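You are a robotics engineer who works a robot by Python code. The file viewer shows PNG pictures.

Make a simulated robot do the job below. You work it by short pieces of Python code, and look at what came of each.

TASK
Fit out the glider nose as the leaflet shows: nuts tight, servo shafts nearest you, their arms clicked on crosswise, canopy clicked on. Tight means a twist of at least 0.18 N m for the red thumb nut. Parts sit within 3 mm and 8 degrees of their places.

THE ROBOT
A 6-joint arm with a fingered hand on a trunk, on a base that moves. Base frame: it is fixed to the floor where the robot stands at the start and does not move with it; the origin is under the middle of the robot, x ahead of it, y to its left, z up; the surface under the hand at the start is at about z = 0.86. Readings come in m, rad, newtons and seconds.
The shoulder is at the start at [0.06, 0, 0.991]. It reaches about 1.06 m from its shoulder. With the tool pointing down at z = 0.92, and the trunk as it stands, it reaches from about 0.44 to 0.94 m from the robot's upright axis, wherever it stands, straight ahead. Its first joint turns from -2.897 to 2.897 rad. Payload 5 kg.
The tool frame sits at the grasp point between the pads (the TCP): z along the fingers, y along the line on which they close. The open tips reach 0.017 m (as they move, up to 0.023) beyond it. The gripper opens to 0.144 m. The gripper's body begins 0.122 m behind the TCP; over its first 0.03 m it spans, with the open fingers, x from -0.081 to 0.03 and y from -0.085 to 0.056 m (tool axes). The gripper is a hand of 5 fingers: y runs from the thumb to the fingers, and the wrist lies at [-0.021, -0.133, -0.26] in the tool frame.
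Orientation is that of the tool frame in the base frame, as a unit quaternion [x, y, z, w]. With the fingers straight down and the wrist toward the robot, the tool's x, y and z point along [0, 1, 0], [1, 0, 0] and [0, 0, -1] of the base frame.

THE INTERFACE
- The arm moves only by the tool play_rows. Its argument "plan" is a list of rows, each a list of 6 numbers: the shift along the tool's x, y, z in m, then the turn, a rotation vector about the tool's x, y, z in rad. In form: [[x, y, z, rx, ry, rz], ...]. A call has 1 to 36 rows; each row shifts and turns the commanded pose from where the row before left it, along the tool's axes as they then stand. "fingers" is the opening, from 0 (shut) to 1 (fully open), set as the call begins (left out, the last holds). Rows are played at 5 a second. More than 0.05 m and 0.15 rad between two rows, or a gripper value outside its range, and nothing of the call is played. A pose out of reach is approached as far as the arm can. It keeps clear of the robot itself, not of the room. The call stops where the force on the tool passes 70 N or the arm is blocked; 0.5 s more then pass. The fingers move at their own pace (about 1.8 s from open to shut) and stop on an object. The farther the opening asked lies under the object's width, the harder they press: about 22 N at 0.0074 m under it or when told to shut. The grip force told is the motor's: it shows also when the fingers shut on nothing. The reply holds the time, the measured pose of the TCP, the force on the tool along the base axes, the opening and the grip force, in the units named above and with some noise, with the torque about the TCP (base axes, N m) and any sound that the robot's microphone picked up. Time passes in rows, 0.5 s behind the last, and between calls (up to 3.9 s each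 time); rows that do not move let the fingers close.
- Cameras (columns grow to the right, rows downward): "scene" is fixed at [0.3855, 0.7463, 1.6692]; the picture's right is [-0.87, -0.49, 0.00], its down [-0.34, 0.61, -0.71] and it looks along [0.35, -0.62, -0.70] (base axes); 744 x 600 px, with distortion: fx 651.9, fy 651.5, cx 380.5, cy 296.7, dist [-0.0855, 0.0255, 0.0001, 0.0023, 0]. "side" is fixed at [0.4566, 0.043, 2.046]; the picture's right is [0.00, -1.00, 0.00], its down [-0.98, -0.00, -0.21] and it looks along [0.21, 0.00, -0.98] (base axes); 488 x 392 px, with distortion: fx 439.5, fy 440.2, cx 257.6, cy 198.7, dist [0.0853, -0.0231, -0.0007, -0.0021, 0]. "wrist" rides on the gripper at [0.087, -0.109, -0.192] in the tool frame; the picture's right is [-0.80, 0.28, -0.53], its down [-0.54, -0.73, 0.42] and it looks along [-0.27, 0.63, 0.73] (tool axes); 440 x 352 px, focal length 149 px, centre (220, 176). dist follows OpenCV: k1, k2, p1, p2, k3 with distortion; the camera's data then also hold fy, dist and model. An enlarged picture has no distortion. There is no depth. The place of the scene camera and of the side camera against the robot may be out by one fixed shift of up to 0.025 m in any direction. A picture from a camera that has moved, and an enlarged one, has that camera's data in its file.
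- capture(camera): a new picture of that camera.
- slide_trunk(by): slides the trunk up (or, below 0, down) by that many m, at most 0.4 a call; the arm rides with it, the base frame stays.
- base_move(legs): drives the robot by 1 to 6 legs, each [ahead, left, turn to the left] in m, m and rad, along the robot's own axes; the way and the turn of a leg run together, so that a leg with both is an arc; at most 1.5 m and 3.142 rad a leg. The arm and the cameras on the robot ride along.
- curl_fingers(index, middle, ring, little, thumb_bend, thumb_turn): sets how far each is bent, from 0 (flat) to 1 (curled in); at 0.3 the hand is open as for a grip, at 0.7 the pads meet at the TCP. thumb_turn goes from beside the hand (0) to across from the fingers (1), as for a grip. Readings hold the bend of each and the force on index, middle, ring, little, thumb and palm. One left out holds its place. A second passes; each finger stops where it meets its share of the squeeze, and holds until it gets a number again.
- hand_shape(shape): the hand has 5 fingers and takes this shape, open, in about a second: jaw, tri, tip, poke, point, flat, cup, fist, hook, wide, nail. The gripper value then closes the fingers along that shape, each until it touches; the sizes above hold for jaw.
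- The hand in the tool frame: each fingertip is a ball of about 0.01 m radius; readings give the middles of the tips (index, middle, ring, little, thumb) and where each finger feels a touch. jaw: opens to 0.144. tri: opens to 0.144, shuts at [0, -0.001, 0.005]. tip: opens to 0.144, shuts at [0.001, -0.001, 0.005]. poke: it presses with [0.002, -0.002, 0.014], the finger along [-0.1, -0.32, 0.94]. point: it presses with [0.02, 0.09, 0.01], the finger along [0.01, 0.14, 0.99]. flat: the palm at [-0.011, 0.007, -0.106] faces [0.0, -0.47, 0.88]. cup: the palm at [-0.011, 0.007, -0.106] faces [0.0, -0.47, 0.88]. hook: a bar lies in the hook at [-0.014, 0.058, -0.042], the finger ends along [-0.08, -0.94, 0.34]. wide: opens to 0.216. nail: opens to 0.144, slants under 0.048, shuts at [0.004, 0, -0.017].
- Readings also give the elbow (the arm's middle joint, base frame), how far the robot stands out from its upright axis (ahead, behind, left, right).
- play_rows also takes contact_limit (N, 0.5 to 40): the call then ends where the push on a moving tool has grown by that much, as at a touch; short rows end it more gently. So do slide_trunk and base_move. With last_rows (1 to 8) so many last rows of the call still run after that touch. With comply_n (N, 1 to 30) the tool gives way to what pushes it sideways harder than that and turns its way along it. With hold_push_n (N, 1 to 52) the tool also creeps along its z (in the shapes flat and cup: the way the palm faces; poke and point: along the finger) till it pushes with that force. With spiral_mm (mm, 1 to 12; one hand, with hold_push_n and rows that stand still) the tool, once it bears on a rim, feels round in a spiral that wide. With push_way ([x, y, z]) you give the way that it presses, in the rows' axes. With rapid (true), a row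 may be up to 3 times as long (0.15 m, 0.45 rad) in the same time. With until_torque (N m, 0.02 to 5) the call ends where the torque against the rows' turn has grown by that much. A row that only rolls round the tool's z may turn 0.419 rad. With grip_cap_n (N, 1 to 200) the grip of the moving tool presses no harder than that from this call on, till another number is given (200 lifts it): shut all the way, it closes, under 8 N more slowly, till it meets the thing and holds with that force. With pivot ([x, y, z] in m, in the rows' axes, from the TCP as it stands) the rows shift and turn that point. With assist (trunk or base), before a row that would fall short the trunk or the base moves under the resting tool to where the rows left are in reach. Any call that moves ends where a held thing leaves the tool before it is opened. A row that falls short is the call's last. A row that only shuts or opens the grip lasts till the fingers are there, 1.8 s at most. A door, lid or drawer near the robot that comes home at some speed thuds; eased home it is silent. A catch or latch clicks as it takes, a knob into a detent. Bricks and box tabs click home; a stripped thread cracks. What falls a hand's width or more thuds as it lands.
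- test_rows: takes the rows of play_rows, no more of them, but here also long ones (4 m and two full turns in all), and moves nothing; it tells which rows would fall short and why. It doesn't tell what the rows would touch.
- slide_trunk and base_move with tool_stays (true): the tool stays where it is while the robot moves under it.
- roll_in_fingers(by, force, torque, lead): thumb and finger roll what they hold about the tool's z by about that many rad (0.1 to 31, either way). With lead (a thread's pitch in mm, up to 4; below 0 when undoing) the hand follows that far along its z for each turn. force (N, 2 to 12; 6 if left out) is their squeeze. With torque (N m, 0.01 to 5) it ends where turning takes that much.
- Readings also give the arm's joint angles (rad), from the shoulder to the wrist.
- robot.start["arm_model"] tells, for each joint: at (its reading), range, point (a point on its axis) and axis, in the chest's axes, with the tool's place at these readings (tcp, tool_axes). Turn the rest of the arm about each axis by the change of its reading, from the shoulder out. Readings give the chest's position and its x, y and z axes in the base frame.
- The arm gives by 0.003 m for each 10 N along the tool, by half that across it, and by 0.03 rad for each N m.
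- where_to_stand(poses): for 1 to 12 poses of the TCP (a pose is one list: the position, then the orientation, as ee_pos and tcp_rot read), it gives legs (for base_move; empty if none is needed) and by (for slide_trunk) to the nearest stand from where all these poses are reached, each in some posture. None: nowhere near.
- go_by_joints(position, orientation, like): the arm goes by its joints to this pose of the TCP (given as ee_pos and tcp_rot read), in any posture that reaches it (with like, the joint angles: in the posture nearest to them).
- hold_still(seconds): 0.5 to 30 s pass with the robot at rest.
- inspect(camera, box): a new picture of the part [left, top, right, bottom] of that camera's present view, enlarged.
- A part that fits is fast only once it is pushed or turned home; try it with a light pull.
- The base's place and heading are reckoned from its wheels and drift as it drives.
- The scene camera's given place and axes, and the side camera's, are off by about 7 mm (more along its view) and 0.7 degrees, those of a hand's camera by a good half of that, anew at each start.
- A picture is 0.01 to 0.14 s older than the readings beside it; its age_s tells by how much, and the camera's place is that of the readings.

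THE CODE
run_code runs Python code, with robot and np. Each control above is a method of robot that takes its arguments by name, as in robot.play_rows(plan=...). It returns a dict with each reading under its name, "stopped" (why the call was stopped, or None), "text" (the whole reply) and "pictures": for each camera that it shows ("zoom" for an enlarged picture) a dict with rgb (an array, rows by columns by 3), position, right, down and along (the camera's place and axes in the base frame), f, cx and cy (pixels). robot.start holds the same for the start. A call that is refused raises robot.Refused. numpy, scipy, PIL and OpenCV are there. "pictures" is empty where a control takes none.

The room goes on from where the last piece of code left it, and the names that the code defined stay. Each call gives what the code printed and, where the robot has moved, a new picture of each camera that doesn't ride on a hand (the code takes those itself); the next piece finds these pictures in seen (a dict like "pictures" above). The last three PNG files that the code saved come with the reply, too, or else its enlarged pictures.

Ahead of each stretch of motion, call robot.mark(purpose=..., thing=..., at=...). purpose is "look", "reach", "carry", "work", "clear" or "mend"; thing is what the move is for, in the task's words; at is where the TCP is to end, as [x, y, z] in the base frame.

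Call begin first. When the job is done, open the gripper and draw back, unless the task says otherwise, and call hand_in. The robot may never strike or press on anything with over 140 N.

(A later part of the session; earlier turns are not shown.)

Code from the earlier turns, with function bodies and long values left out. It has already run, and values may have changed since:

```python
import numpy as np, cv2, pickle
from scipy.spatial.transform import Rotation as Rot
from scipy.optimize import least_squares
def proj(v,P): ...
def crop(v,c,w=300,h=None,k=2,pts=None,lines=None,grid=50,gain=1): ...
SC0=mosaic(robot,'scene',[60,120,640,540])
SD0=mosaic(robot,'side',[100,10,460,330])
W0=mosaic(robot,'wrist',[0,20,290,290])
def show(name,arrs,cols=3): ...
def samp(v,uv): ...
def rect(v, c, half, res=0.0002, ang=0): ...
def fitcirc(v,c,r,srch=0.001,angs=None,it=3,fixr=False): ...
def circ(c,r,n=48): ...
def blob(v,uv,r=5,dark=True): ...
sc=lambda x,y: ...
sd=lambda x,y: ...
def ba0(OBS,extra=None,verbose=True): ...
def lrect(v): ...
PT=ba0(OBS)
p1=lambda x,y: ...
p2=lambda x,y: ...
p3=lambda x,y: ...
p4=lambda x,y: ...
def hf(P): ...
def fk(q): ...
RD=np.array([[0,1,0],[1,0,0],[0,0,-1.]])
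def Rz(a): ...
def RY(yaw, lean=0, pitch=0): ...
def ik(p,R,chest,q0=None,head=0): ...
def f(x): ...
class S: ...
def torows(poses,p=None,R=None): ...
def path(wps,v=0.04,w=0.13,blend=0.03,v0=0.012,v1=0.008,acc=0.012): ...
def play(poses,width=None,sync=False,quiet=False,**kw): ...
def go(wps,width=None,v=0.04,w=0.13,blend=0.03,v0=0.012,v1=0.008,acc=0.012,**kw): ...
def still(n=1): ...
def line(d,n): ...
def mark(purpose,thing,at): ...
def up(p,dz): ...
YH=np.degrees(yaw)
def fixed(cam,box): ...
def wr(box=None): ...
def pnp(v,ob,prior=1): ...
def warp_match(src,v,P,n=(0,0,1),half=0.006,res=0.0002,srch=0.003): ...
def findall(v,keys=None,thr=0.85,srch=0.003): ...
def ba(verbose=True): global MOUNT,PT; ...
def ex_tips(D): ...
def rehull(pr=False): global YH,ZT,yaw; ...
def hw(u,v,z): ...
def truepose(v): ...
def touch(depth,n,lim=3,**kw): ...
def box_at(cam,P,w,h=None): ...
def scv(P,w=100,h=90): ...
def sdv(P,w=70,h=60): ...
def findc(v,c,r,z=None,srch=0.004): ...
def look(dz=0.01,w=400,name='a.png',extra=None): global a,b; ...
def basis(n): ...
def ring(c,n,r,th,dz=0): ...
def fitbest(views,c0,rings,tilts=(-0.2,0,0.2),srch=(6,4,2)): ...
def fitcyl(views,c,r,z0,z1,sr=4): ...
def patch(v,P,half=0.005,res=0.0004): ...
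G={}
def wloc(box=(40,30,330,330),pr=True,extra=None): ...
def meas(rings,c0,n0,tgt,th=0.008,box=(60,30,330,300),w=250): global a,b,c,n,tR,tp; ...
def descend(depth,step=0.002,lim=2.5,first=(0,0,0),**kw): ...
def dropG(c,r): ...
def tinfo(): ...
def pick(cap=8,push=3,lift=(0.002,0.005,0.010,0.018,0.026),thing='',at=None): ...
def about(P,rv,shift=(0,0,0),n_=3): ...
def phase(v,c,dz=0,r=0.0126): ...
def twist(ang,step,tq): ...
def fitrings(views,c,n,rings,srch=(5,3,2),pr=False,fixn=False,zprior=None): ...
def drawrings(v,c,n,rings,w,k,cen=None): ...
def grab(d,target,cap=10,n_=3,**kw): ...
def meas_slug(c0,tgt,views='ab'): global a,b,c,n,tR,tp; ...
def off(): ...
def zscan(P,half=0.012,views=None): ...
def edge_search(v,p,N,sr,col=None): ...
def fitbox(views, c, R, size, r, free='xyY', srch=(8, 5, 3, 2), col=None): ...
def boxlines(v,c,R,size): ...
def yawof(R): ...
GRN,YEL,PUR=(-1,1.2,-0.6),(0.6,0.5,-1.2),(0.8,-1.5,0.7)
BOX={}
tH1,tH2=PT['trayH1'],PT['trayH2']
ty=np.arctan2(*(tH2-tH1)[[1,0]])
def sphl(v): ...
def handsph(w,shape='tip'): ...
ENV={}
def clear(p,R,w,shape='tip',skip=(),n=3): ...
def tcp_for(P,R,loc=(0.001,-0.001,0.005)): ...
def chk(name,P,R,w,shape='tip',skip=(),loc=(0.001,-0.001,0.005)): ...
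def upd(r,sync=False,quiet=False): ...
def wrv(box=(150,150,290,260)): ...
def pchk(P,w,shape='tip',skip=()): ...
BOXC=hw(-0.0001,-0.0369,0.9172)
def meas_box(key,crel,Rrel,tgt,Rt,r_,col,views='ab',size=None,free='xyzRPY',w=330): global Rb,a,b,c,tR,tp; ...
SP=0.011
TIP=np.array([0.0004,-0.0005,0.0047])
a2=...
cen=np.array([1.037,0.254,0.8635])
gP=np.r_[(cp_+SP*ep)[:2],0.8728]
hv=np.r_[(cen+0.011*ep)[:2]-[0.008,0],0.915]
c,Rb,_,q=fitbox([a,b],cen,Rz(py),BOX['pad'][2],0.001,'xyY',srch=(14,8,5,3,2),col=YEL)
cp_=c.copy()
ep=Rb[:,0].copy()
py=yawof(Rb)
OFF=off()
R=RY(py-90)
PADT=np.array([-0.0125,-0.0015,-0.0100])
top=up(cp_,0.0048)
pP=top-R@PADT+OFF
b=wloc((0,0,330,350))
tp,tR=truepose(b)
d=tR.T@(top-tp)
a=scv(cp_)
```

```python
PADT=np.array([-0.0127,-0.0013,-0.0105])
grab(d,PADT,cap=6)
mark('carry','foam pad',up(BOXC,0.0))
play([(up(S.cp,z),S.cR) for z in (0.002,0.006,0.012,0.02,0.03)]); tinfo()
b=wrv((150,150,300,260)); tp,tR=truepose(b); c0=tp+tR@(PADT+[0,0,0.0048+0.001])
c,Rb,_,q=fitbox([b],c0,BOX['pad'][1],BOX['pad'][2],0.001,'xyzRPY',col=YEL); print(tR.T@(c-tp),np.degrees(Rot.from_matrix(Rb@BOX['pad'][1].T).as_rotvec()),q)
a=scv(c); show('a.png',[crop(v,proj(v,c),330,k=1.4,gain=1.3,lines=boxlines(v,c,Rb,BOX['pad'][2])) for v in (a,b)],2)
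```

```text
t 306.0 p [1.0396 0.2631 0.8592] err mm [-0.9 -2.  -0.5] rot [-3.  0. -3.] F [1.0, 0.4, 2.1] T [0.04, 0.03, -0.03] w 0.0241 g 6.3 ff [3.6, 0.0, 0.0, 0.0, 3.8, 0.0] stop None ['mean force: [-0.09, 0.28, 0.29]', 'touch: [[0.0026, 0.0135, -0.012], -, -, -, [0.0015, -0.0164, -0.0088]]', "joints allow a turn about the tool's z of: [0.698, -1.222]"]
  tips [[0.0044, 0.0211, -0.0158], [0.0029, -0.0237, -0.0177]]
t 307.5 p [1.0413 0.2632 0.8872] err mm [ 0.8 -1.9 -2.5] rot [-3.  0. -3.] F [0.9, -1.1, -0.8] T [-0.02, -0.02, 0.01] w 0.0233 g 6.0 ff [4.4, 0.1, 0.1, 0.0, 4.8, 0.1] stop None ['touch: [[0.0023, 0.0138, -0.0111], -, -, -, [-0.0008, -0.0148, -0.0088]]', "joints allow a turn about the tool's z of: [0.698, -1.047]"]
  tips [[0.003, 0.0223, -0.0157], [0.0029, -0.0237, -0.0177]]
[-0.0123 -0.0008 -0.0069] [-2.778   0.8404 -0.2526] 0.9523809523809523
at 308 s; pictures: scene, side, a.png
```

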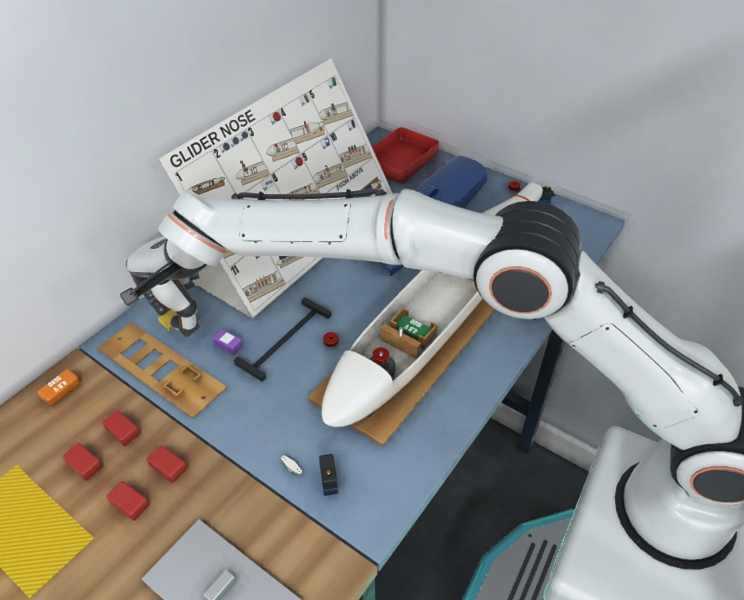

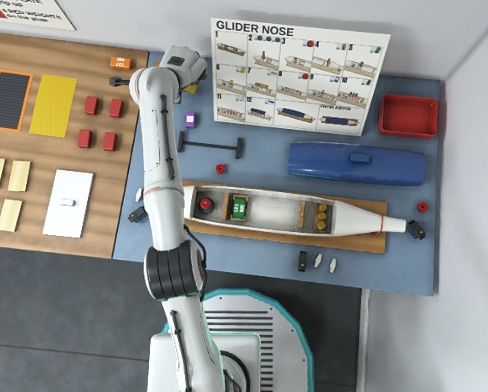

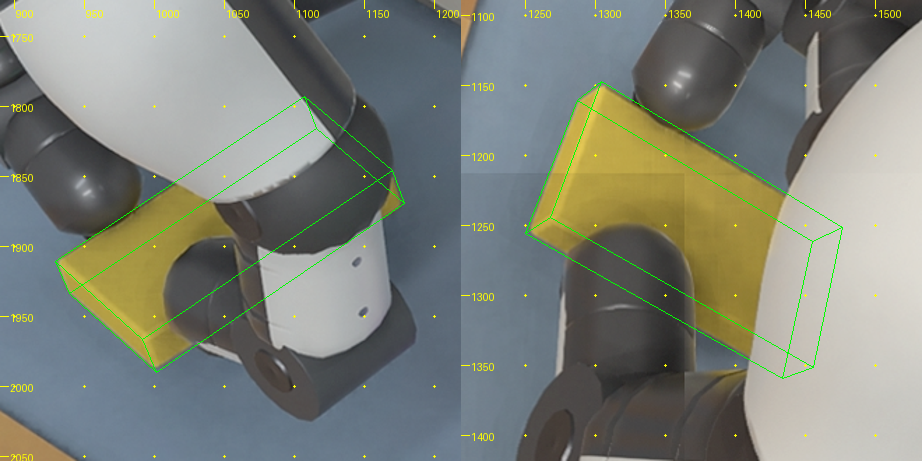

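```python
crel=tR.T@(c-tp); Rrel=tR.T@Rb
RBp=Rz(YH+180); R=RBp@Rrel.T; print(np.degrees(Rot.from_matrix(R@RD.T).as_rotvec()))
hov=up(BOXC,0.013+0.0048)-R@crel+[0.0005,0.0,0.001]
P=path([(S.cp+[-0.02,0.015,0.05],),(np.array([0.88,0.24,1.0]),RY(25)),(up(hov,0.06),R),(hov,)],v=0.035,w=0.12,blend=0.03,v0=0.008,v1=0.005,acc=0.007)
if pchk(P,0.023,'nail',skip=['tray']):
    play(P); tinfo(); err,rv=meas_box('pad',crel,Rrel,BOXC,RBp,0.001,YEL)
```

```text
[ 2.5062  1.7932 83.7631]
rows 22 clear ((14, 'hull', 0), 21) every row is in reach
t 313.0 p [0.6685 0.096  0.9271] err mm [-1.4 -1.7 -2.6] rot [-2. -2. -6.] F [0.2, -0.5, 0.9] T [0.02, 0.02, -0.02] w 0.0219 g 5.8 ff [4.3, 0.0, 0.1, 0.0, 4.6, 0.0] stop None ['touch: [[0.0032, 0.014, -0.0105], -, -, -, [-0.0008, -0.0163, -0.0071]]', "joints allow a turn about the tool's z of: [1.396, -0.349]"]
  tips [[0.004, 0.0204, -0.0156], [0.0042, -0.0245, -0.0171]]
wloc n 4 good 3 med 0.13 dx [-0.2  0.2  0.9  0.9 -0.1 -0.1] sd [2.06 1.94 1.89] tool-reading [ 0.1  0.3 -0.6] tool-cmd [-1.3 -1.4 -3.2]
c [0.6803 0.0939 0.9316] q 0.97 tool [-0.0117 -0.0011 -0.0056] rot deg [ 2.26 -1.61 -1.18] bottom err mm [-1.38 -1.49  9.63]
at 313 s; pictures: scene, side, a.png
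```

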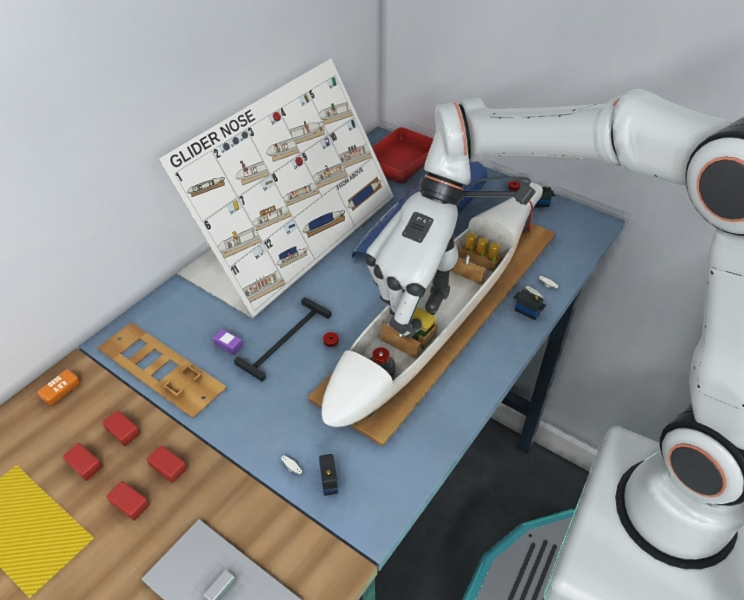

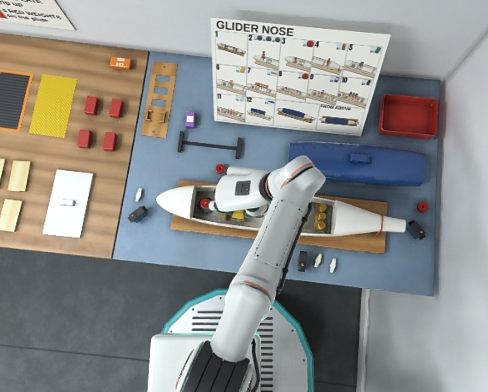

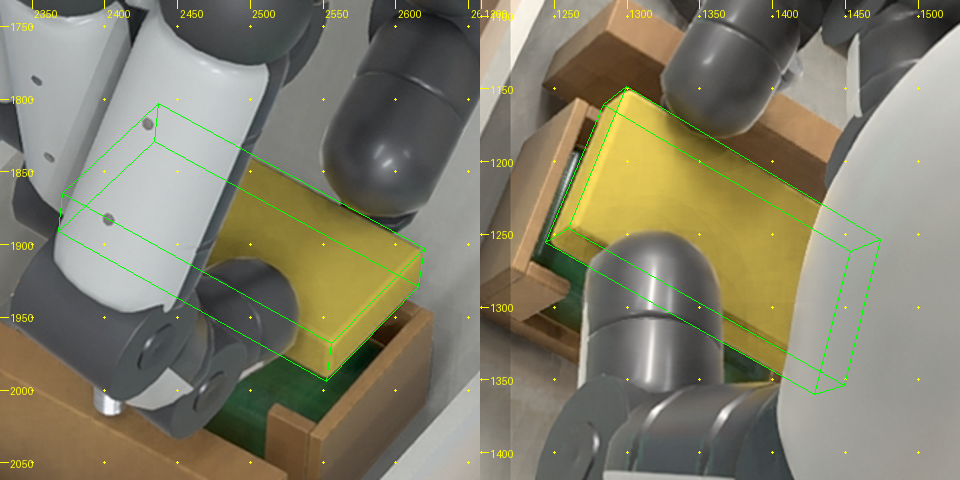

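```python
def rectsegs(u0,u1,v0,v1,z): 
    p=[hw(u0,v0,z),hw(u1,v0,z),hw(u1,v1,z),hw(u0,v1,z)]; return [(p[i],p[(i+1)%4]) for i in range(4)]
def boxsegs(cu,cv,hu,hv,z):
    return rectsegs(cu-hu,cu+hu,cv-hv,cv+hv,z)
def fitsegs(views,fn,x0,srch=(3,2),step=4):
    x=np.array(x0,float)
    for sr in srch:
        E=[]
        for v in views:
            for k,(A,B) in enumerate(fn(x)):
                U=proj(v,[A,B]); L=np.linalg.norm(U[1]-U[0]); m=max(2,int(L/step)); t=np.linspace(0.06,0.94,m)[:,None]
                T=(U[1]-U[0])/L; N=np.array([T[1],-T[0]]); q,ok=edge_search(v,proj(v,A*(1-t)+B*t),np.tile(N,(m,1)),sr); E.append((v,k,t[ok],q[ok],N))
        def f(y):
            Sg=fn(y); return np.concatenate([(proj(v,Sg[k][0]*(1-t)+Sg[k][1]*t)-q)@N for v,k,t,q,N in E])
        o=least_squares(f,x,loss='cauchy',f_scale=0.5,x_scale=1e-3); x=o.x
    return x,float(np.mean(np.abs(o.fun)<0.7))
F1,q1=fitsegs([SC0,SD0,W0],lambda x:boxsegs(*x),[0,0,0.034,0.0048,0.922]); F2,q2=fitsegs([SC0,SD0,W0],lambda x:boxsegs(*x),[0,-0.202,0.034,0.0048,0.922])
def bbsegs(x):
    cu,cv,hu,hv,z=x; s=[]
    for g in (-1,1):
        s+=[(hw(cu+g*hu,cv-hv,z),hw(cu+g*hu,cv+hv,z)),(hw(cu+g*(hu-.003),cv-hv+.003,z),hw(cu+g*(hu-.003),cv+hv-.003,z))]
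        for h in (-1,1): s+=[(hw(cu+g*hu,cv+h*hv,z),hw(cu+g*(hu-.013),cv+h*hv,z)),(hw(cu+g*(hu-.003),cv+h*(hv-.003),z),hw(cu+g*(hu-.013),cv+h*(hv-.003),z))]
    return s
BB,q3=fitsegs([SC0,SD0,W0],bbsegs,[0,-0.0369,0.0325,0.0186,0.9172]); print(F1*1000,q1,F2*1000,q2,BB*1000,q3)
SEG=boxsegs(*F1)+boxsegs(*F2)+bbsegs(BB)
for k in ('strutR','strutL'):
    h_=hf(ENV[k][0]); x,q=fitsegs([SC0,SD0,W0],lambda x:boxsegs(*x),[h_[0],h_[1],0.03,0.0055,0.870],(6,3,2)); print(k,x*1000,q); SEG+=boxsegs(*x)
_wloc=wloc
def wloc(box=(30,30,330,330),pr=True,segs=None):
    v=_wloc(box,False); segs=SEG if segs is None else segs
    LM={k:PT[k] for k in PT}; LM.update(G); Pw=np.array([LM[k] for k in v.ob]).reshape(-1,3); U0=np.array(list(v.ob.values())).reshape(-1,2)
    x=np.r_[v.pos-v.pos0,Rot.from_matrix(v.R@v.R0.T).as_rotvec()]
    for sr in ((3,2) if len(U0)>12 else (7,4,2)):
        Ps,Qs,Ns=[],[],[]
        for A,B in segs:
            if min(((np.array([A,B])-v.pos)@v.R)[:,2])<0.05: continue
            U=proj(v,[A,B]); L=np.linalg.norm(U[1]-U[0])
            if U.min()<20 or U[:,0].max()>2620 or U[:,1].max()>2090 or L<6: continue
            m=max(2,int(L/8)); t=np.linspace(0.08,0.92,m)[:,None]; T=(U[1]-U[0])/L; N=np.tile([T[1],-T[0]],(m,1)); P_=A*(1-t)+B*t
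            q,ok=edge_search(v,proj(v,P_),N,sr); Ps.append(P_[ok]); Qs.append(q[ok]); Ns.append(N[ok])
        Ps,Qs,Ns=[np.concatenate(z) if len(z) else np.zeros((0,k)) for z,k in ((Ps,3),(Qs,2),(Ns,2))]
        def f(x):
            v.pos=v.pos0+x[:3]; v.R=Rot.from_rotvec(x[3:]).as_matrix()@v.R0
            return np.r_[(proj(v,Pw)-U0).ravel(),0.6*((proj(v,Ps)-Qs)*Ns).sum(1),x[:3]/0.002*0.4,x[3:]/0.003*0.4]
        o=least_squares(f,x,loss='cauchy',f_scale=0.5,x_scale=0.001); x=o.x; f(x)
    cov=np.linalg.inv(o.jac.T@o.jac)*0.35**2; e=np.abs(o.fun[2*len(U0):-6])
    if pr: print('wloc pts',len(U0),'edge',len(e),'good',int((e<0.5).sum()),'dx',(x*1000).round(1),'sd',(np.sqrt(np.diag(cov))*1000).round(2)[:3],'tool-reading',((truepose(v)[0]-S.p)*1000).round(1),'tool-cmd',((truepose(v)[0]-S.cp)*1000).round(1))
    return v
BOXC=hw(BB[0],BB[1],BB[4])
def meas_box(key,crel,Rrel,tgt,Rt,r_,col,views='abs',size=None,free='xyzRPY',w=330):
    global a,b,a2,c,Rb,tp,tR
    sz=BOX[key][2] if size is None else size
    b=wloc(); tp,tR=truepose(b); c0=tp+tR@crel; a=scv(c0,80,70); a2=sdv(c0) if 's' in views else None
    vs=[{'a':a,'b':b,'s':a2}[k] for k in views]
    c,Rb,_,q=fitbox(vs,c0,tR@Rrel,sz,r_,free,col=col)
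    rv=Rot.from_matrix(Rb@Rt.T).as_rotvec(); err=c-Rb[:,2]*sz[2]/2-tgt
    print('c',c,'q',round(q,2),'tool',tR.T@(c-tp),'rot deg',np.degrees(rv).round(2),'bottom err mm',(err*1000).round(2))
    show('a.png',[crop(v,proj(v,c),w if v is not a2 else int(w*.6),k=440/(w if v is not a2 else int(w*.6)),gain=1.3,lines=boxlines(v,c,Rb,sz)+([proj(v,s) for s in SEG] if v is b else [])) for v in vs],len(vs))
    return err,rv
crel=tR.T@(c-tp); Rrel=tR.T@Rb
err,rv=meas_box('pad',crel,Rrel,BOXC,RBp,0.001,YEL)
```

```text
[ -0.06     0.1704  33.829    4.8749 922.1904] 0.833922261484099 [  -0.1279 -201.9768   33.8161    4.6362  922.569 ] 0.9444444444444444 [ -0.0432 -36.8768  32.6699  18.6495 917.3046] 0.8910411622276029
strutR [179.8334 -10.4163  29.6244   5.4705 870.3124] 0.7485380116959064
strutL [179.4061 155.2295  30.2429   4.6185 870.1764] 0.8831168831168831
wloc pts 5 edge 120 good 91 dx [-0.7  0.5  0.4  1.3 -2.  -0. ] sd [0.12 0.15 0.24] tool-reading [-0.   0.7 -0.9] tool-cmd [-1.4 -1.1 -3.5]
c [0.6802 0.094  0.9317] q 0.92 tool [-0.0116 -0.0013 -0.006 ] rot deg [ 2.18 -1.46 -1.19] bottom err mm [-1.63 -1.39  9.59]
at 313 s; pictures: a.png
```

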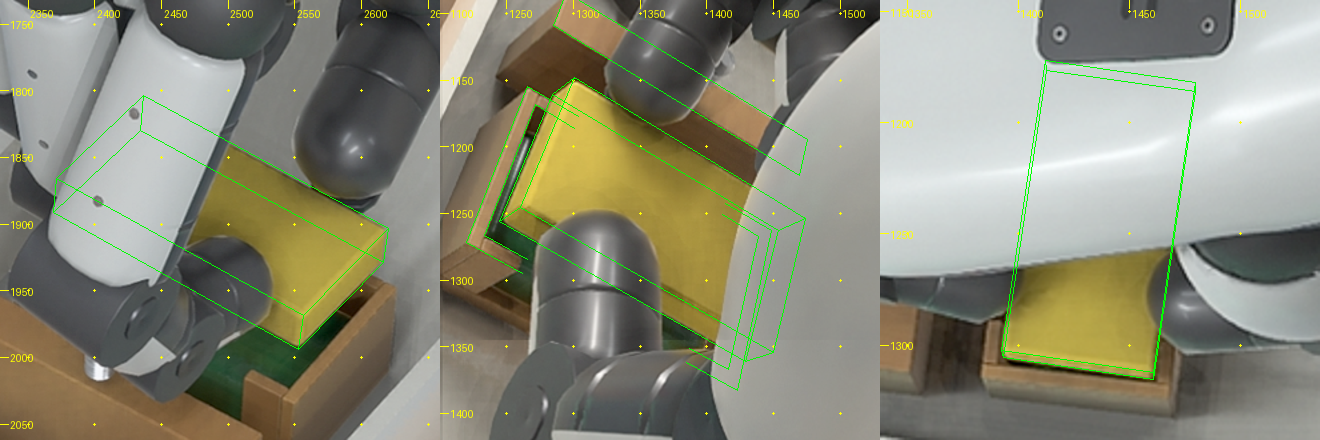

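```python
crel=tR.T@(c-tp); Rrel=tR.T@Rb
play(about(c-Rb[:,2]*0.0048,-rv,[-err[0],-err[1],-0.0072],3),contact_limit=4); tinfo()
err,rv=meas_box('pad',crel,Rrel,BOXC,RBp,0.001,YEL)
```

```text
t 314.1 p [0.6699 0.0978 0.9198] err mm [-1.6 -1.1 -2.9] rot [-4. -4. -1.] F [-0.3, -0.6, 0.3] T [-0.01, -0.02, 0.01] w 0.022 g 5.5 ff [5.2, 0.0, 0.0, 0.0, 5.5, 0.1] stop None ['touch: [[0.0024, 0.0137, -0.0102], -, -, -, [-0.0014, -0.0162, -0.0076]]', "joints allow a turn about the tool's z of: [1.396, -0.524]"]
  tips [[0.0043, 0.0211, -0.0149], [0.0032, -0.0244, -0.0179]]
wloc pts 1 edge 132 good 82 dx [ 1.4 -0.2  1.1 -1.  -0.5 -0.8] sd [0.18 0.31 0.22] tool-reading [-0.   0.4  0. ] tool-cmd [-1.6 -0.6 -2.9]
c [0.6824 0.0969 0.9242] q 0.94 tool [-0.0122 -0.0004 -0.0052] rot deg [-0.16 -0.28  1.26] bottom err mm [0.47 1.33 2.09]
at 314 s; pictures: scene, side, a.png
```

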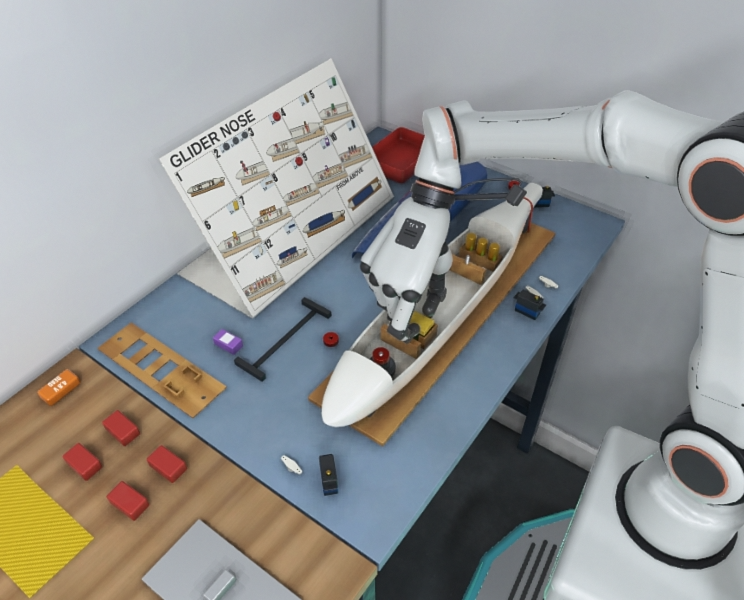

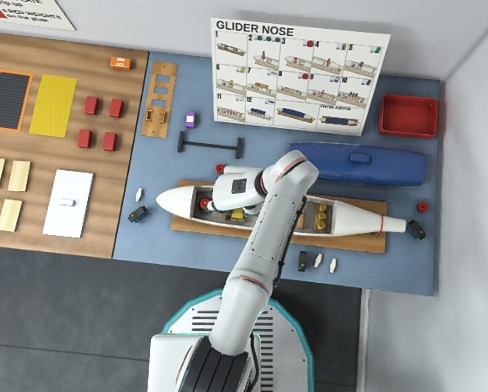

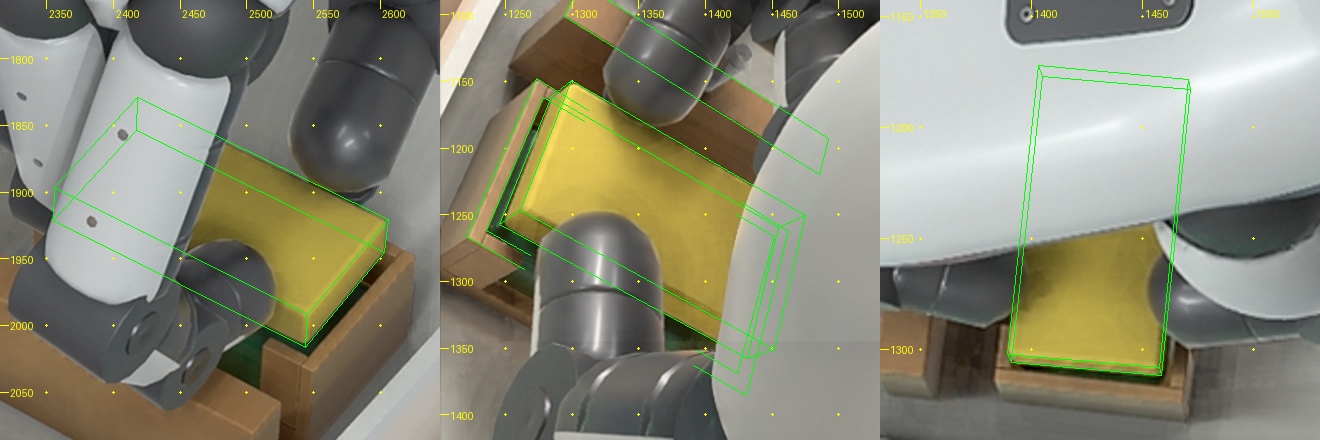

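```python
crel=tR.T@(c-tp); Rrel=tR.T@Rb
play(about(c-Rb[:,2]*0.0048,-rv*0.8,[-err[0]*0.9,-err[1]*0.9,-0.001],1)); tinfo()
err,rv=meas_box('pad',crel,Rrel,BOXC,RBp,0.001,YEL)
if max(abs(err[0]),abs(err[1])+0.029*abs(rv[2]))<0.0009:
    crel=tR.T@(c-tp); Rrel=tR.T@Rb
    descend(0.008,step=0.0013,first=(-err[0]*0.5,-err[1]*0.5,0),lim=3); tinfo()
    err,rv=meas_box('pad',crel,Rrel,BOXC,RBp,0.001,YEL)
```

```text
t 314.6 p [0.6698 0.0979 0.9199] err mm [-1.3  0.  -1.9] rot [ 1. -2.  0.] F [0.0, 0.1, 0.0] T [0.02, -0.02, -0.01] w 0.022 g 6.3 ff [5.1, 0.0, 0.0, 0.1, 5.6, 0.1] stop None ['touch: [[0.0032, 0.0142, -0.0103], -, -, -, [-0.0018, -0.0164, -0.0064]]', "joints allow a turn about the tool's z of: [1.396, -0.524]"]
  tips [[0.0043, 0.0211, -0.0149], [0.0032, -0.0244, -0.0179]]
wloc pts 4 edge 133 good 86 dx [-0.2  1.1 -0.2 -0.2  0.4 -1. ] sd [0.13 0.13 0.17] tool-reading [-0.3 -1.1 -1.2] tool-cmd [-1.6 -1.1 -3.1]
c [0.682  0.0951 0.9232] q 0.91 tool [-0.0123 -0.0005 -0.0054] rot deg [0.14 0.1  0.43] bottom err mm [ 0.06 -0.41  1.09]
t 316.3 p [0.6697 0.0961 0.9157] err mm [0. 0. 0.] rot [0. 0. 0.] F [0.4, -0.7, -0.4] T [0.03, 0.0, 0.0] w 0.022 g 6.4 ff [5.8, 0.0, 0.0, 0.1, 5.6, 0.1] stop stopped in row 6: the force on the tool changed by as much as was asked; the commanded pose now lies on the row's line, as far along as the tool got ['touch: [[0.0021, 0.0149, -0.0093], -, -, -, [-0.0029, -0.0163, -0.0071]]', "joints allow a turn about the tool's z of: [1.396, -0.524]", "stopped in row 6: the force on the tool changed by as much as was asked; the commanded pose now lies on the row's line, as far along as the tool got"]
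  tips [[0.0043, 0.0211, -0.0149], [0.0032, -0.0244, -0.0179]]
wloc pts 4 edge 127 good 66 dx [ 0.1  0.8  0.   0.1 -3.  -2.9] sd [0.18 0.14 0.22] tool-reading [-0.3  0.7 -0. ] tool-cmd [-1.6 -1.3 -0. ]
c [0.6819 0.095  0.9203] q 0.93 tool [-0.0122 -0.0005 -0.0055] rot deg [0.15 0.33 0.33] bottom err mm [-0.01 -0.49 -1.83]
at 316 s; pictures: scene, side, a.png
```

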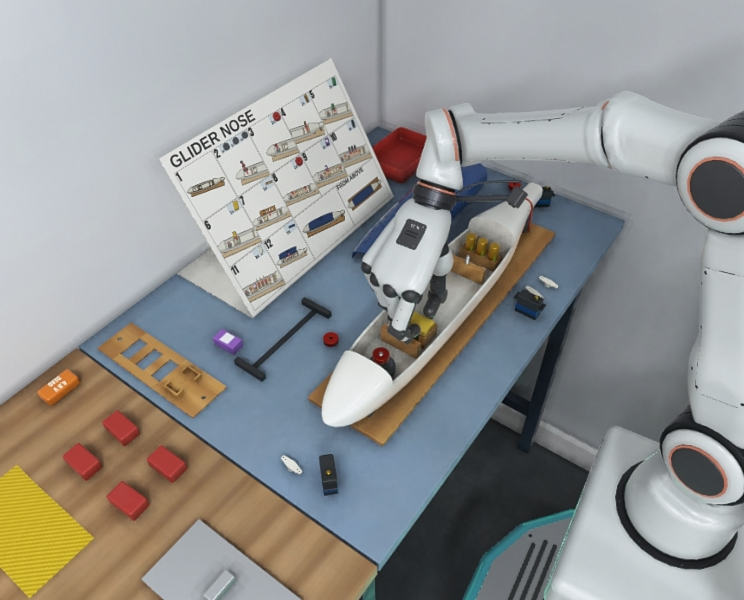

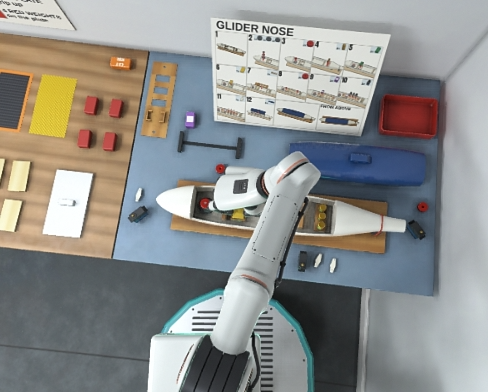

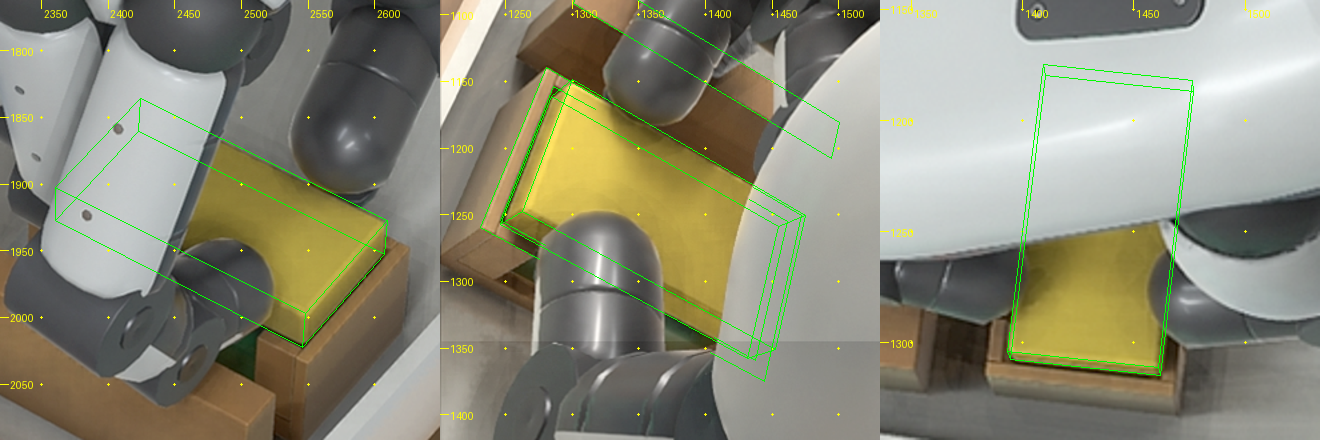

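```python
mark('clear','foam pad',up(S.cp,0.06))
play([(up(S.cp,0.0005),S.cR),(up(S.cp,0.002),S.cR),(up(S.cp,0.005),S.cR)],width=0.028,grip_cap_n=200)
TY=np.degrees(ty); RT0_=Rz(TY); rung=tH1+(tH2-tH1)*0.1079/0.202
R=RY(TY,11); NAILC=np.array([-0.002,-0.0015,-0.0072])
gT=np.r_[rung[:2],0.8602]; pT=gT-R@NAILC+[0.0008,0.001,0.0005]
mark('reach','servo tray',pT)
P=path([(up(S.cp,0.07),),(np.array([0.86,0.26,1.0]),RY(25,5)),(pT+[-0.02,0,0.07],R),(up(pT,0.04),),(up(pT,0.008),)],v=0.04,w=0.13,blend=0.03,v0=0.008,v1=0.004,acc=0.008)
ENV['brk']=(tH1+(tH2-tH1)*0.0442/0.202+[0,0,0.005],RT0_,np.array([0.031,0.051,0.010]))
pchk(P[3:],0.017,'nail',skip=['tray','hull']) if False else None
print(min((clear(p,R_,0.017,'nail',['tray','hull'],1)[0],i) for i,(p,R_) in enumerate(P)),robot.test_rows(plan=torows(P))['text'].split('\n')[0],len(P))
play(P,width=0.018); tinfo()
b=wloc((0,0,330,350)); tp,tR=truepose(b); d=tR.T@(gT-tp); print(d)
a=scv(S.p); a2=scv(BOXC); s2=sdv(BOXC)
c,Rb,_,q=fitbox([a2,s2],up(BOXC,-0.003),RBp,BOX['pad'][2],0.001,'xyzRPY',col=YEL); print(hf(c),np.degrees(Rot.from_matrix(Rb@RBp.T).as_rotvec()),q)
show('a.png',[crop(a,proj(a,S.p),400,k=1.1,gain=1.3),crop(b,proj(b,gT),440,k=1,gain=1.3,pts=proj(b,gT)),crop(a2,proj(a2,BOXC),400,k=1.1,gain=1.3)],3)
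```

```text
t 318.0 p [0.6704 0.098  0.9214] err mm [-0.7 -0.1  0.7] rot [ 1. -2.  0.] F [1.8, 0.3, -0.4] T [-0.02, 0.0, -0.04] w 0.0285 g 0.0 ff [0.1, 0.1, 0.0, 0.0, 0.0, 0.0] stop None ["joints allow a turn about the tool's z of: [1.396, -0.524]"]
((8, 'brk', 15), 20) every row is in reach 21
t 323.4 p [1.0225 0.3352 0.862 ] err mm [ 0.8 -2.  -0. ] rot [-1. -5.  1.] F [0.4, -0.1, -0.1] T [0.0, 0.0, 0.02] w 0.0193 g 0.1 ff [0.0, 0.0, 0.0, 0.0, 0.0, 0.0] stop None ["joints allow a turn about the tool's z of: [0.873, -1.222]"]
  tips [[0.0037, 0.0203, -0.0163], [0.0031, -0.0201, -0.0183]]
wloc pts 10 edge 3 good 0 dx [ 1.1 -0.   1.1  0.2  2.2 -3.3] sd [0.53 0.37 0.42] tool-reading [-0.7  1.4 -0.2] tool-cmd [ 0.  -0.6 -0.2]
[-0.004  -0.0023  0.0008]
[-0.0011 -0.0373  0.9156] [-0.1721 -0.748   0.4051] 0.8616071428571429
at 323 s; pictures: scene, side, a.png
```

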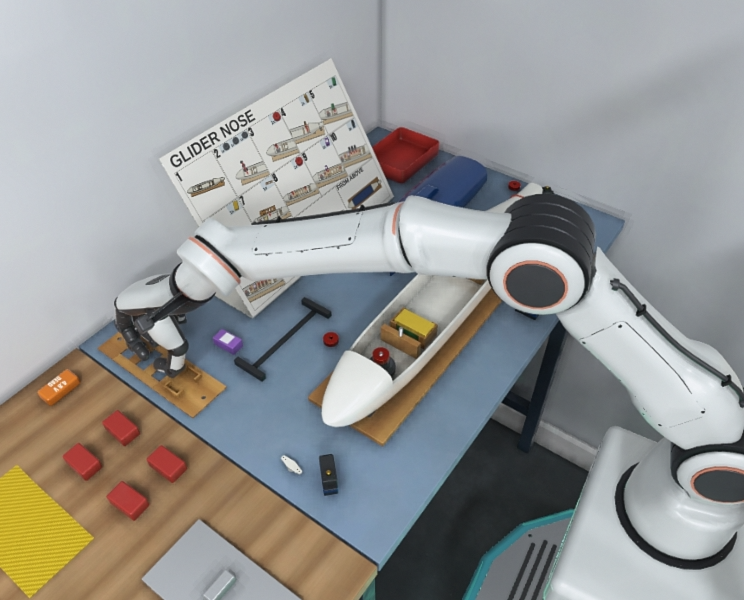

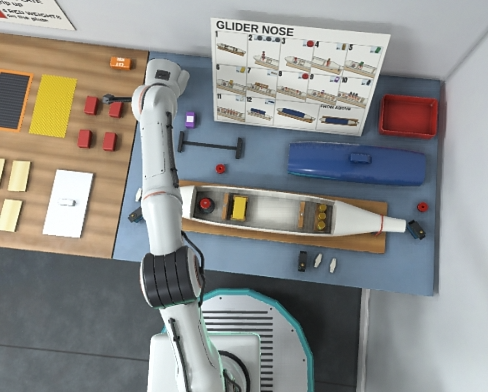

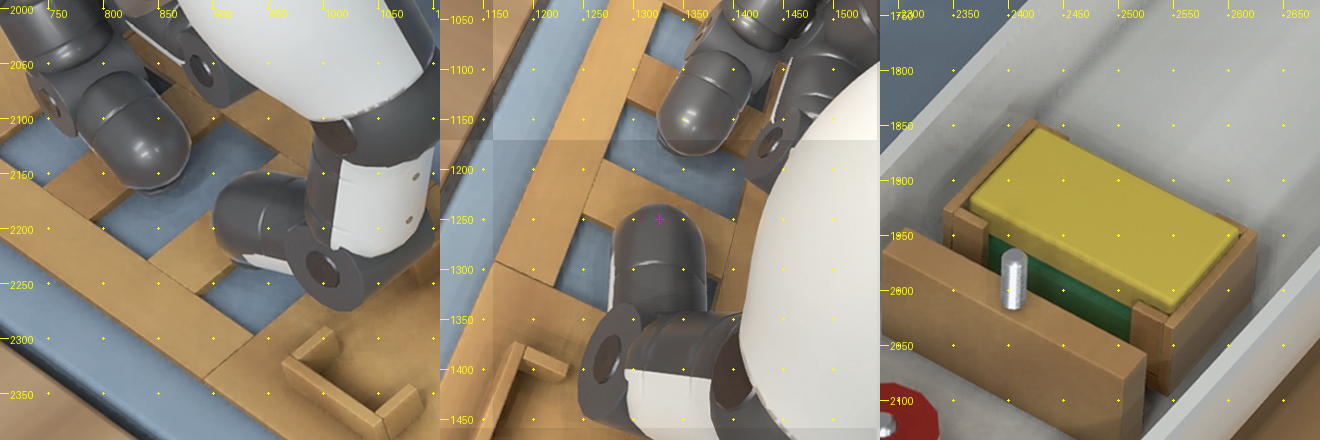

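```python
def traysegs_local():
    s=[]; rc=lambda x0,x1,y0,y1,z=0:[(np.array(p[i]),np.array(p[(i+1)%4])) for p in [[(x0,y0,z),(x1,y0,z),(x1,y1,z),(x0,y1,z)]] for i in range(4)]
    s+=rc(-0.0140,0.2160,-0.0355,0.0355)
    for xc in (0.089,0.127,0.165): s+=rc(xc-0.0103,xc+0.0103,-0.0203,0.0203)
    for g in (-1,1): s+=rc(0.0287,0.0597,g*0.0226,g*0.0254,0.010)
    for xc in (0,0.202):
        P=circ([xc,0,0],0.00372,10); s+=[(P[i],P[i+1]) for i in range(10)]
    return s
TSL=traysegs_local()
def traysegs(o,R): return [(o+R@A,o+R@B) for A,B in TSL]
def fittray(views,o,R,srch=(4,3,2)):
    fn=lambda x:traysegs(o+x[:3],Rot.from_rotvec(x[3:]*10).as_matrix()@R)
    x,q=fitsegs(views,fn,np.zeros(6),srch,step=6); return o+x[:3],Rot.from_rotvec(x[3:]*10).as_matrix()@R,q
oT,RT,q=fittray([SC0,SD0],tH1,RT0_); print(oT-tH1,np.degrees(Rot.from_matrix(RT).as_rotvec()),q)
b=wloc((0,0,330,350),segs=SEG+traysegs(oT,RT)); tp,tR=truepose(b); d=tR.T@(gT-tp); print(d)
for k in list(G):
    l=RT0_.T@(G[k]-tH1)
    if -0.02<l[0]<0.22 and abs(l[1])<0.04: G.pop(k)
NAILC=np.array([-0.0022,-0.001,-0.0072]); dv=tR@(d-NAILC); print(dv)
descend(0.012,step=0.002,first=(dv[0],dv[1],0),lim=3); tinfo()
pick(cap=9,push=4,lift=(0.002,0.004,0.008,0.014,0.022),thing='servo tray',at=hw(0,-0.108,0.917))
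b=wloc((0,0,330,350)); tp,tR=truepose(b); a=scv(S.p,170,130)
o,Rt,q=fittray([a,b],tH1+(tp+tR@NAILC-gT),RT0_,(12,8,5,3,2)); print(o,np.degrees(Rot.from_matrix(Rt@RT0_.T).as_rotvec()),q)
show('a.png',[crop(a,proj(a,S.p),900,k=0.7,gain=1.3,lines=[proj(a,s) for s in traysegs(o,Rt)]),crop(b,proj(b,S.p)+[-30,100],900,k=0.7,gain=1.3,lines=[proj(b,s) for s in traysegs(o,Rt)])],2)
```

```text
[ 0.0002 -0.0001 -0.0002] [-1.3825  0.0508 -6.2638] 0.5632850241545894
wloc pts 10 edge 450 good 311 dx [-0.2  1.1 -0.8 -7.9 -3.4 -3. ] sd [0.16 0.26 0.17] tool-reading [-0.8  0.9 -0.9] tool-cmd [-0.1 -1.1 -1. ]
[-0.0034 -0.0022  0.0002]
[-0.0011  0.0003 -0.0075]
t 325.3 p [1.021  0.3359 0.8552] err mm [0. 0. 0.] rot [0. 0. 0.] F [0.2, 0.7, 1.4] T [-0.05, -0.02, -0.06] w 0.0184 g 0.1 ff [1.2, 0.0, 0.0, 0.1, 1.1, 0.0] stop stopped in row 6: the force on the tool changed by as much as was asked; the commanded pose now lies on the row's line, as far along as the tool got ['touch: [[0.0022, 0.0286, -0.0076], -, -, -, [-0.011, -0.0503, -0.0202]]', "joints allow a turn about the tool's z of: [1.047, -0.175]", "stopped in row 6: the force on the tool changed by as much as was asked; the commanded pose now lies on the row's line, as far along as the tool got"]
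  tips [[0.0044, 0.0203, -0.0145], [0.0031, -0.0201, -0.0183]]
t 327.2 p [1.0202 0.3361 0.853 ] err mm [-0.4 -1.5 -2.2] rot [-1. -5.  4.] F [-1.1, 0.1, 6.0] T [0.01, 0.05, 0.02] w 0.0101 g 9.1 ff [9.4, 0.1, 0.1, 0.0, 11.6, 0.0] stop None ['mean force: [-0.73, -0.15, 4.86]', 'touch: [[-0.0025, 0.0083, -0.0072], -, -, -, [-0.0021, -0.009, -0.0067]]', "joints allow a turn about the tool's z of: [1.047, -0.175]"]
  tips [[0.0049, 0.0149, -0.0153], [0.0034, -0.0163, -0.0184]]
t 328.6 p [1.021  0.3352 0.874 ] err mm [ 0.4 -2.4 -0.5] rot [-1. -5.  1.] F [0.4, 0.3, 0.8] T [0.02, -0.01, 0.0] w 0.0104 g 4.3 ff [3.7, 0.0, 0.1, 0.0, 3.6, 0.0] stop None ['touch: [[-0.0022, 0.0083, -0.0075], -, -, -, [-0.0026, -0.0091, -0.0067]]', "joints allow a turn about the tool's z of: [0.873, -1.222]"]
  tips [[0.0043, 0.0144, -0.0166], [0.0026, -0.0179, -0.0179]]
wloc pts 5 edge 5 good 3 dx [-0.7  2.   1.   0.2  0.5  0. ] sd [0.63 0.6  0.61] tool-reading [-0.9  2.1 -0.3] tool-cmd [-0.5 -0.3 -0.8]
[0.9113 0.3419 0.8775] [-3.1439 -1.6417  1.4123] 0.5090293453724605
at 329 s; pictures: scene, side, a.png
```

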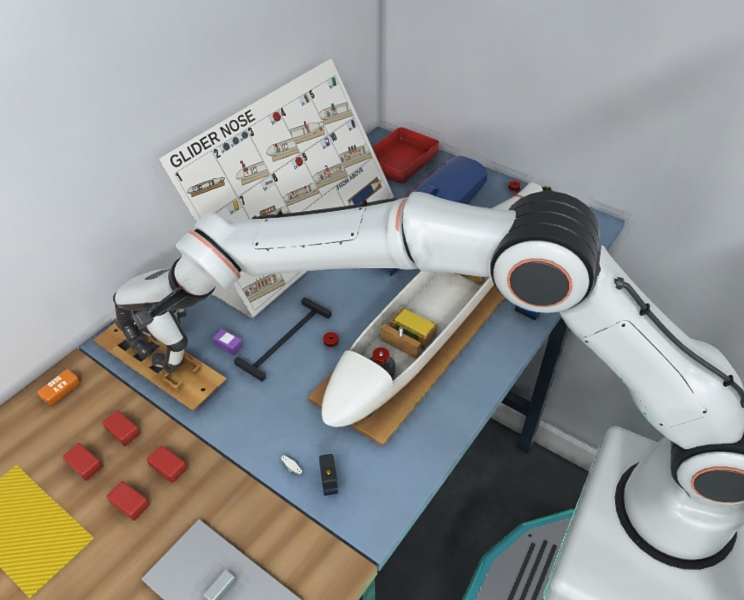

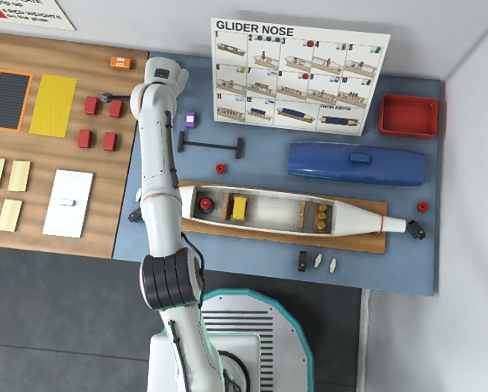

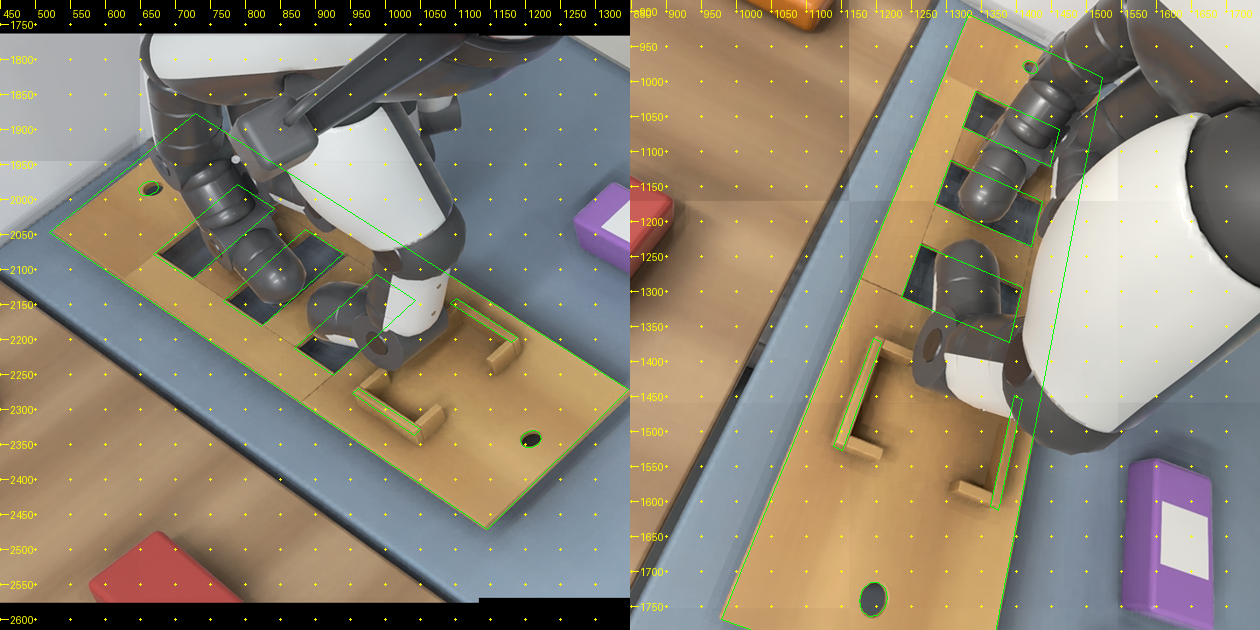

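```python
orel=tR.T@(o-tp); Trel=tR.T@Rt; print(orel)
ST1=hw(-0.00005,0.0001,0.9383); ST2=hw(-0.0001,-0.2019,0.9383); RTt=Rz(YH-90)
R=RTt@Trel.T; hov=up(ST1,0.003+0.009)-R@orel+[0.001,0.001,0.001]
P=path([(S.cp+[-0.015,0,0.06],),(np.array([0.86,0.27,1.0]),RY(-40,10)),(up(hov,0.06),R),(hov,)],v=0.028,w=0.085,blend=0.035,v0=0.005,v1=0.004,acc=0.005)
def traymin(P):
    C=np.array([[x,y,0] for x in (-0.014,0.1,0.216) for y in (-.036,.036)]); m=[]
    for i,(p,R_) in enumerate(P):
        Wp=p+(orel+C@Trel.T)@R_.T
        for k,(c_,Rb_,sz) in ENV.items():
            if k in('tray','brk','hull'): continue
            q=np.abs((Wp-c_)@Rb_)-sz/2; m.append((round(float((np.linalg.norm(np.maximum(q,0),axis=1)+np.minimum(q.max(1),0)).min()*1000)),k,i))
    return sorted(m)[:3]
ENV.pop('tray'); ENV.pop('brk'); print(traymin(P))
def meas_tray(srch=(10,6,3,2)):
    global a,b,a2,o,Rt,tp,tR
    b=wloc((0,0,400,350)); tp,tR=truepose(b); o0=tp+tR@orel; cm=hw(0,-0.1,o0[2]); a=scv(cm,170,170); a2=sdv(cm,120,60)
    o,Rt,q=fittray([a,b,a2],o0,tR@Trel,srch)
    h2=o+Rt@[0.202,0,0]; e1=o-ST1; e2=h2-ST2; rv=Rot.from_matrix(Rt@RTt.T).as_rotvec()
    print('q',round(q,2),'rel',tR.T@(o-tp),'rot',np.degrees(rv).round(2),'e1',(e1*1000).round(2),'e2',(e2*1000).round(2))
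    L=lambda v:[proj(v,s) for s in traysegs(o,Rt)]
    show('a.png',[crop(v,proj(v,p),w,k=300/w,gain=1.3,lines=L(v),pts=proj(v,[ST1,ST2])) for p in (o,h2) for v,w in ((a,200),(a2,130),(b,200))],3)
    return e1,e2,rv
if pchk(P,0.010,'nail'):
    play(P); tinfo()
    if not S.r['stopped']: e1,e2,rv=meas_tray()
```

```text
[-0.0066 -0.1087 -0.0056]
[(35, 'backwall', 0), (37, 'backwall', 1), (39, 'strutL', 0)]
rows 28 clear ((28, 'hull', 0), 27) every row is in reach
t 335.2 p [0.6796 0.0231 0.9434] err mm [-0.5 -1.6 -0.7] rot [ 4. -0. -1.] F [0.1, 0.1, -0.4] T [-0.03, 0.01, -0.01] w 0.0095 g 4.1 ff [3.0, 0.0, 0.0, 0.0, 3.0, 0.1] stop None ['touch: [[-0.0017, 0.0076, -0.0068], -, -, -, [-0.0015, -0.0096, -0.0072]]', "joints allow a turn about the tool's z of: [2.443, -1.047]"]
  tips [[0.0046, 0.0152, -0.014], [0.0026, -0.0179, -0.0179]]
wloc pts 14 edge 113 good 84 dx [ 0.3 -0.1  1.9  2.8  0.1 -0.5] sd [0.17 0.14 0.14] tool-reading [-0.7  0.4  0. ] tool-cmd [-1.2 -1.2 -0.7]
q 0.56 rel [-0.0073 -0.1087 -0.006 ] rot [ 0.13 -4.5   0.43] e1 [-0.67 -0.13 13.23] e2 [ 0.98 -0.29 11.11]
at 335 s; pictures: scene, side, a.png
```

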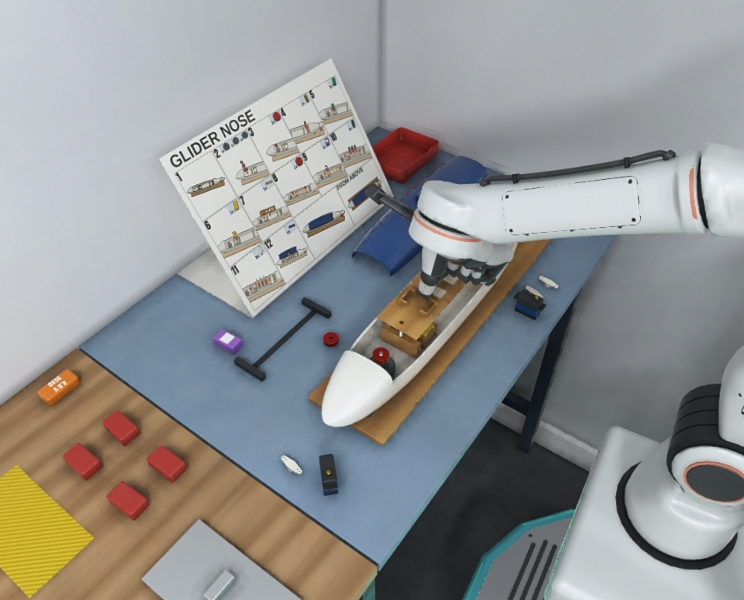

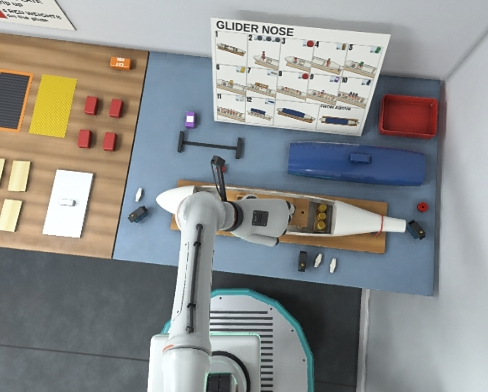

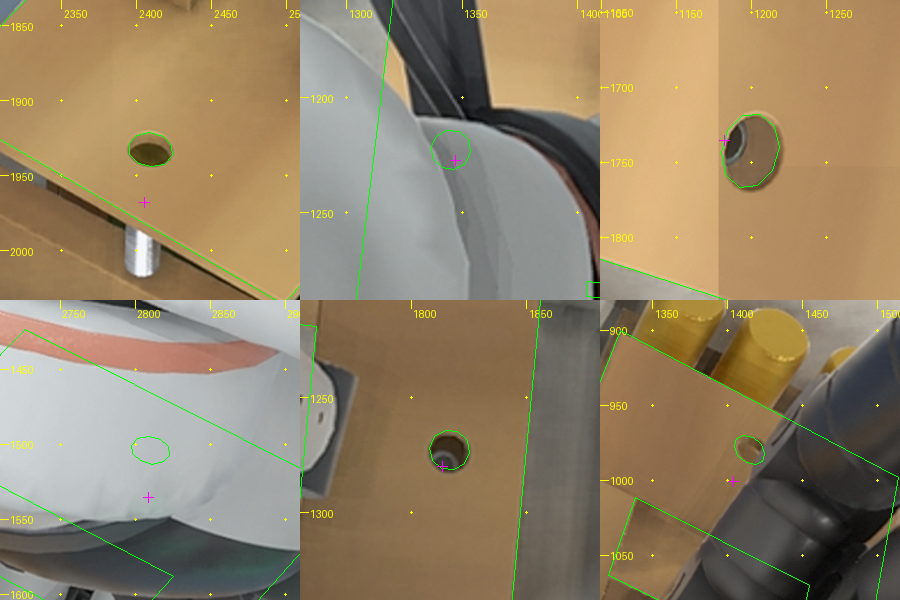

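```python
orel=tR.T@(o-tp); Trel=tR.T@Rt; em=(e1+e2)/2; mid=o+Rt@[0.101,0,0]
play(about(mid,-rv*[0.9,0.8,0.9],[-em[0],-em[1],-(em[2]-0.0055)],3)); tinfo()
e1,e2,rv=meas_tray((5,3,2))
```

```text
t 336.1 p [0.6785 0.0237 0.9354] err mm [-0.9 -1.2 -1.8] rot [ 1. -2. -2.] F [1.0, 0.2, -1.1] T [-0.04, 0.01, -0.01] w 0.0095 g 4.1 ff [3.0, 0.0, 0.0, 0.0, 3.0, 0.1] stop None ['touch: [[-0.0024, 0.0083, -0.0071], -, -, -, [-0.0016, -0.0096, -0.0066]]', "joints allow a turn about the tool's z of: [2.443, -1.047]"]
  tips [[0.0046, 0.0152, -0.014], [0.0026, -0.0179, -0.0179]]
wloc pts 11 edge 134 good 106 dx [-1.7  2.6 -1.1 -5.2 -6.9 -0.7] sd [0.14 0.11 0.09] tool-reading [-0.1  0.6 -1.2] tool-cmd [-1.  -0.6 -3. ]
q 0.54 rel [-0.0068 -0.1086 -0.0071] rot [-0.33 -1.31  0.06] e1 [0.3  0.56 3.36] e2 [0.56 0.53 4.01]
at 336 s; pictures: scene, side, a.png
```

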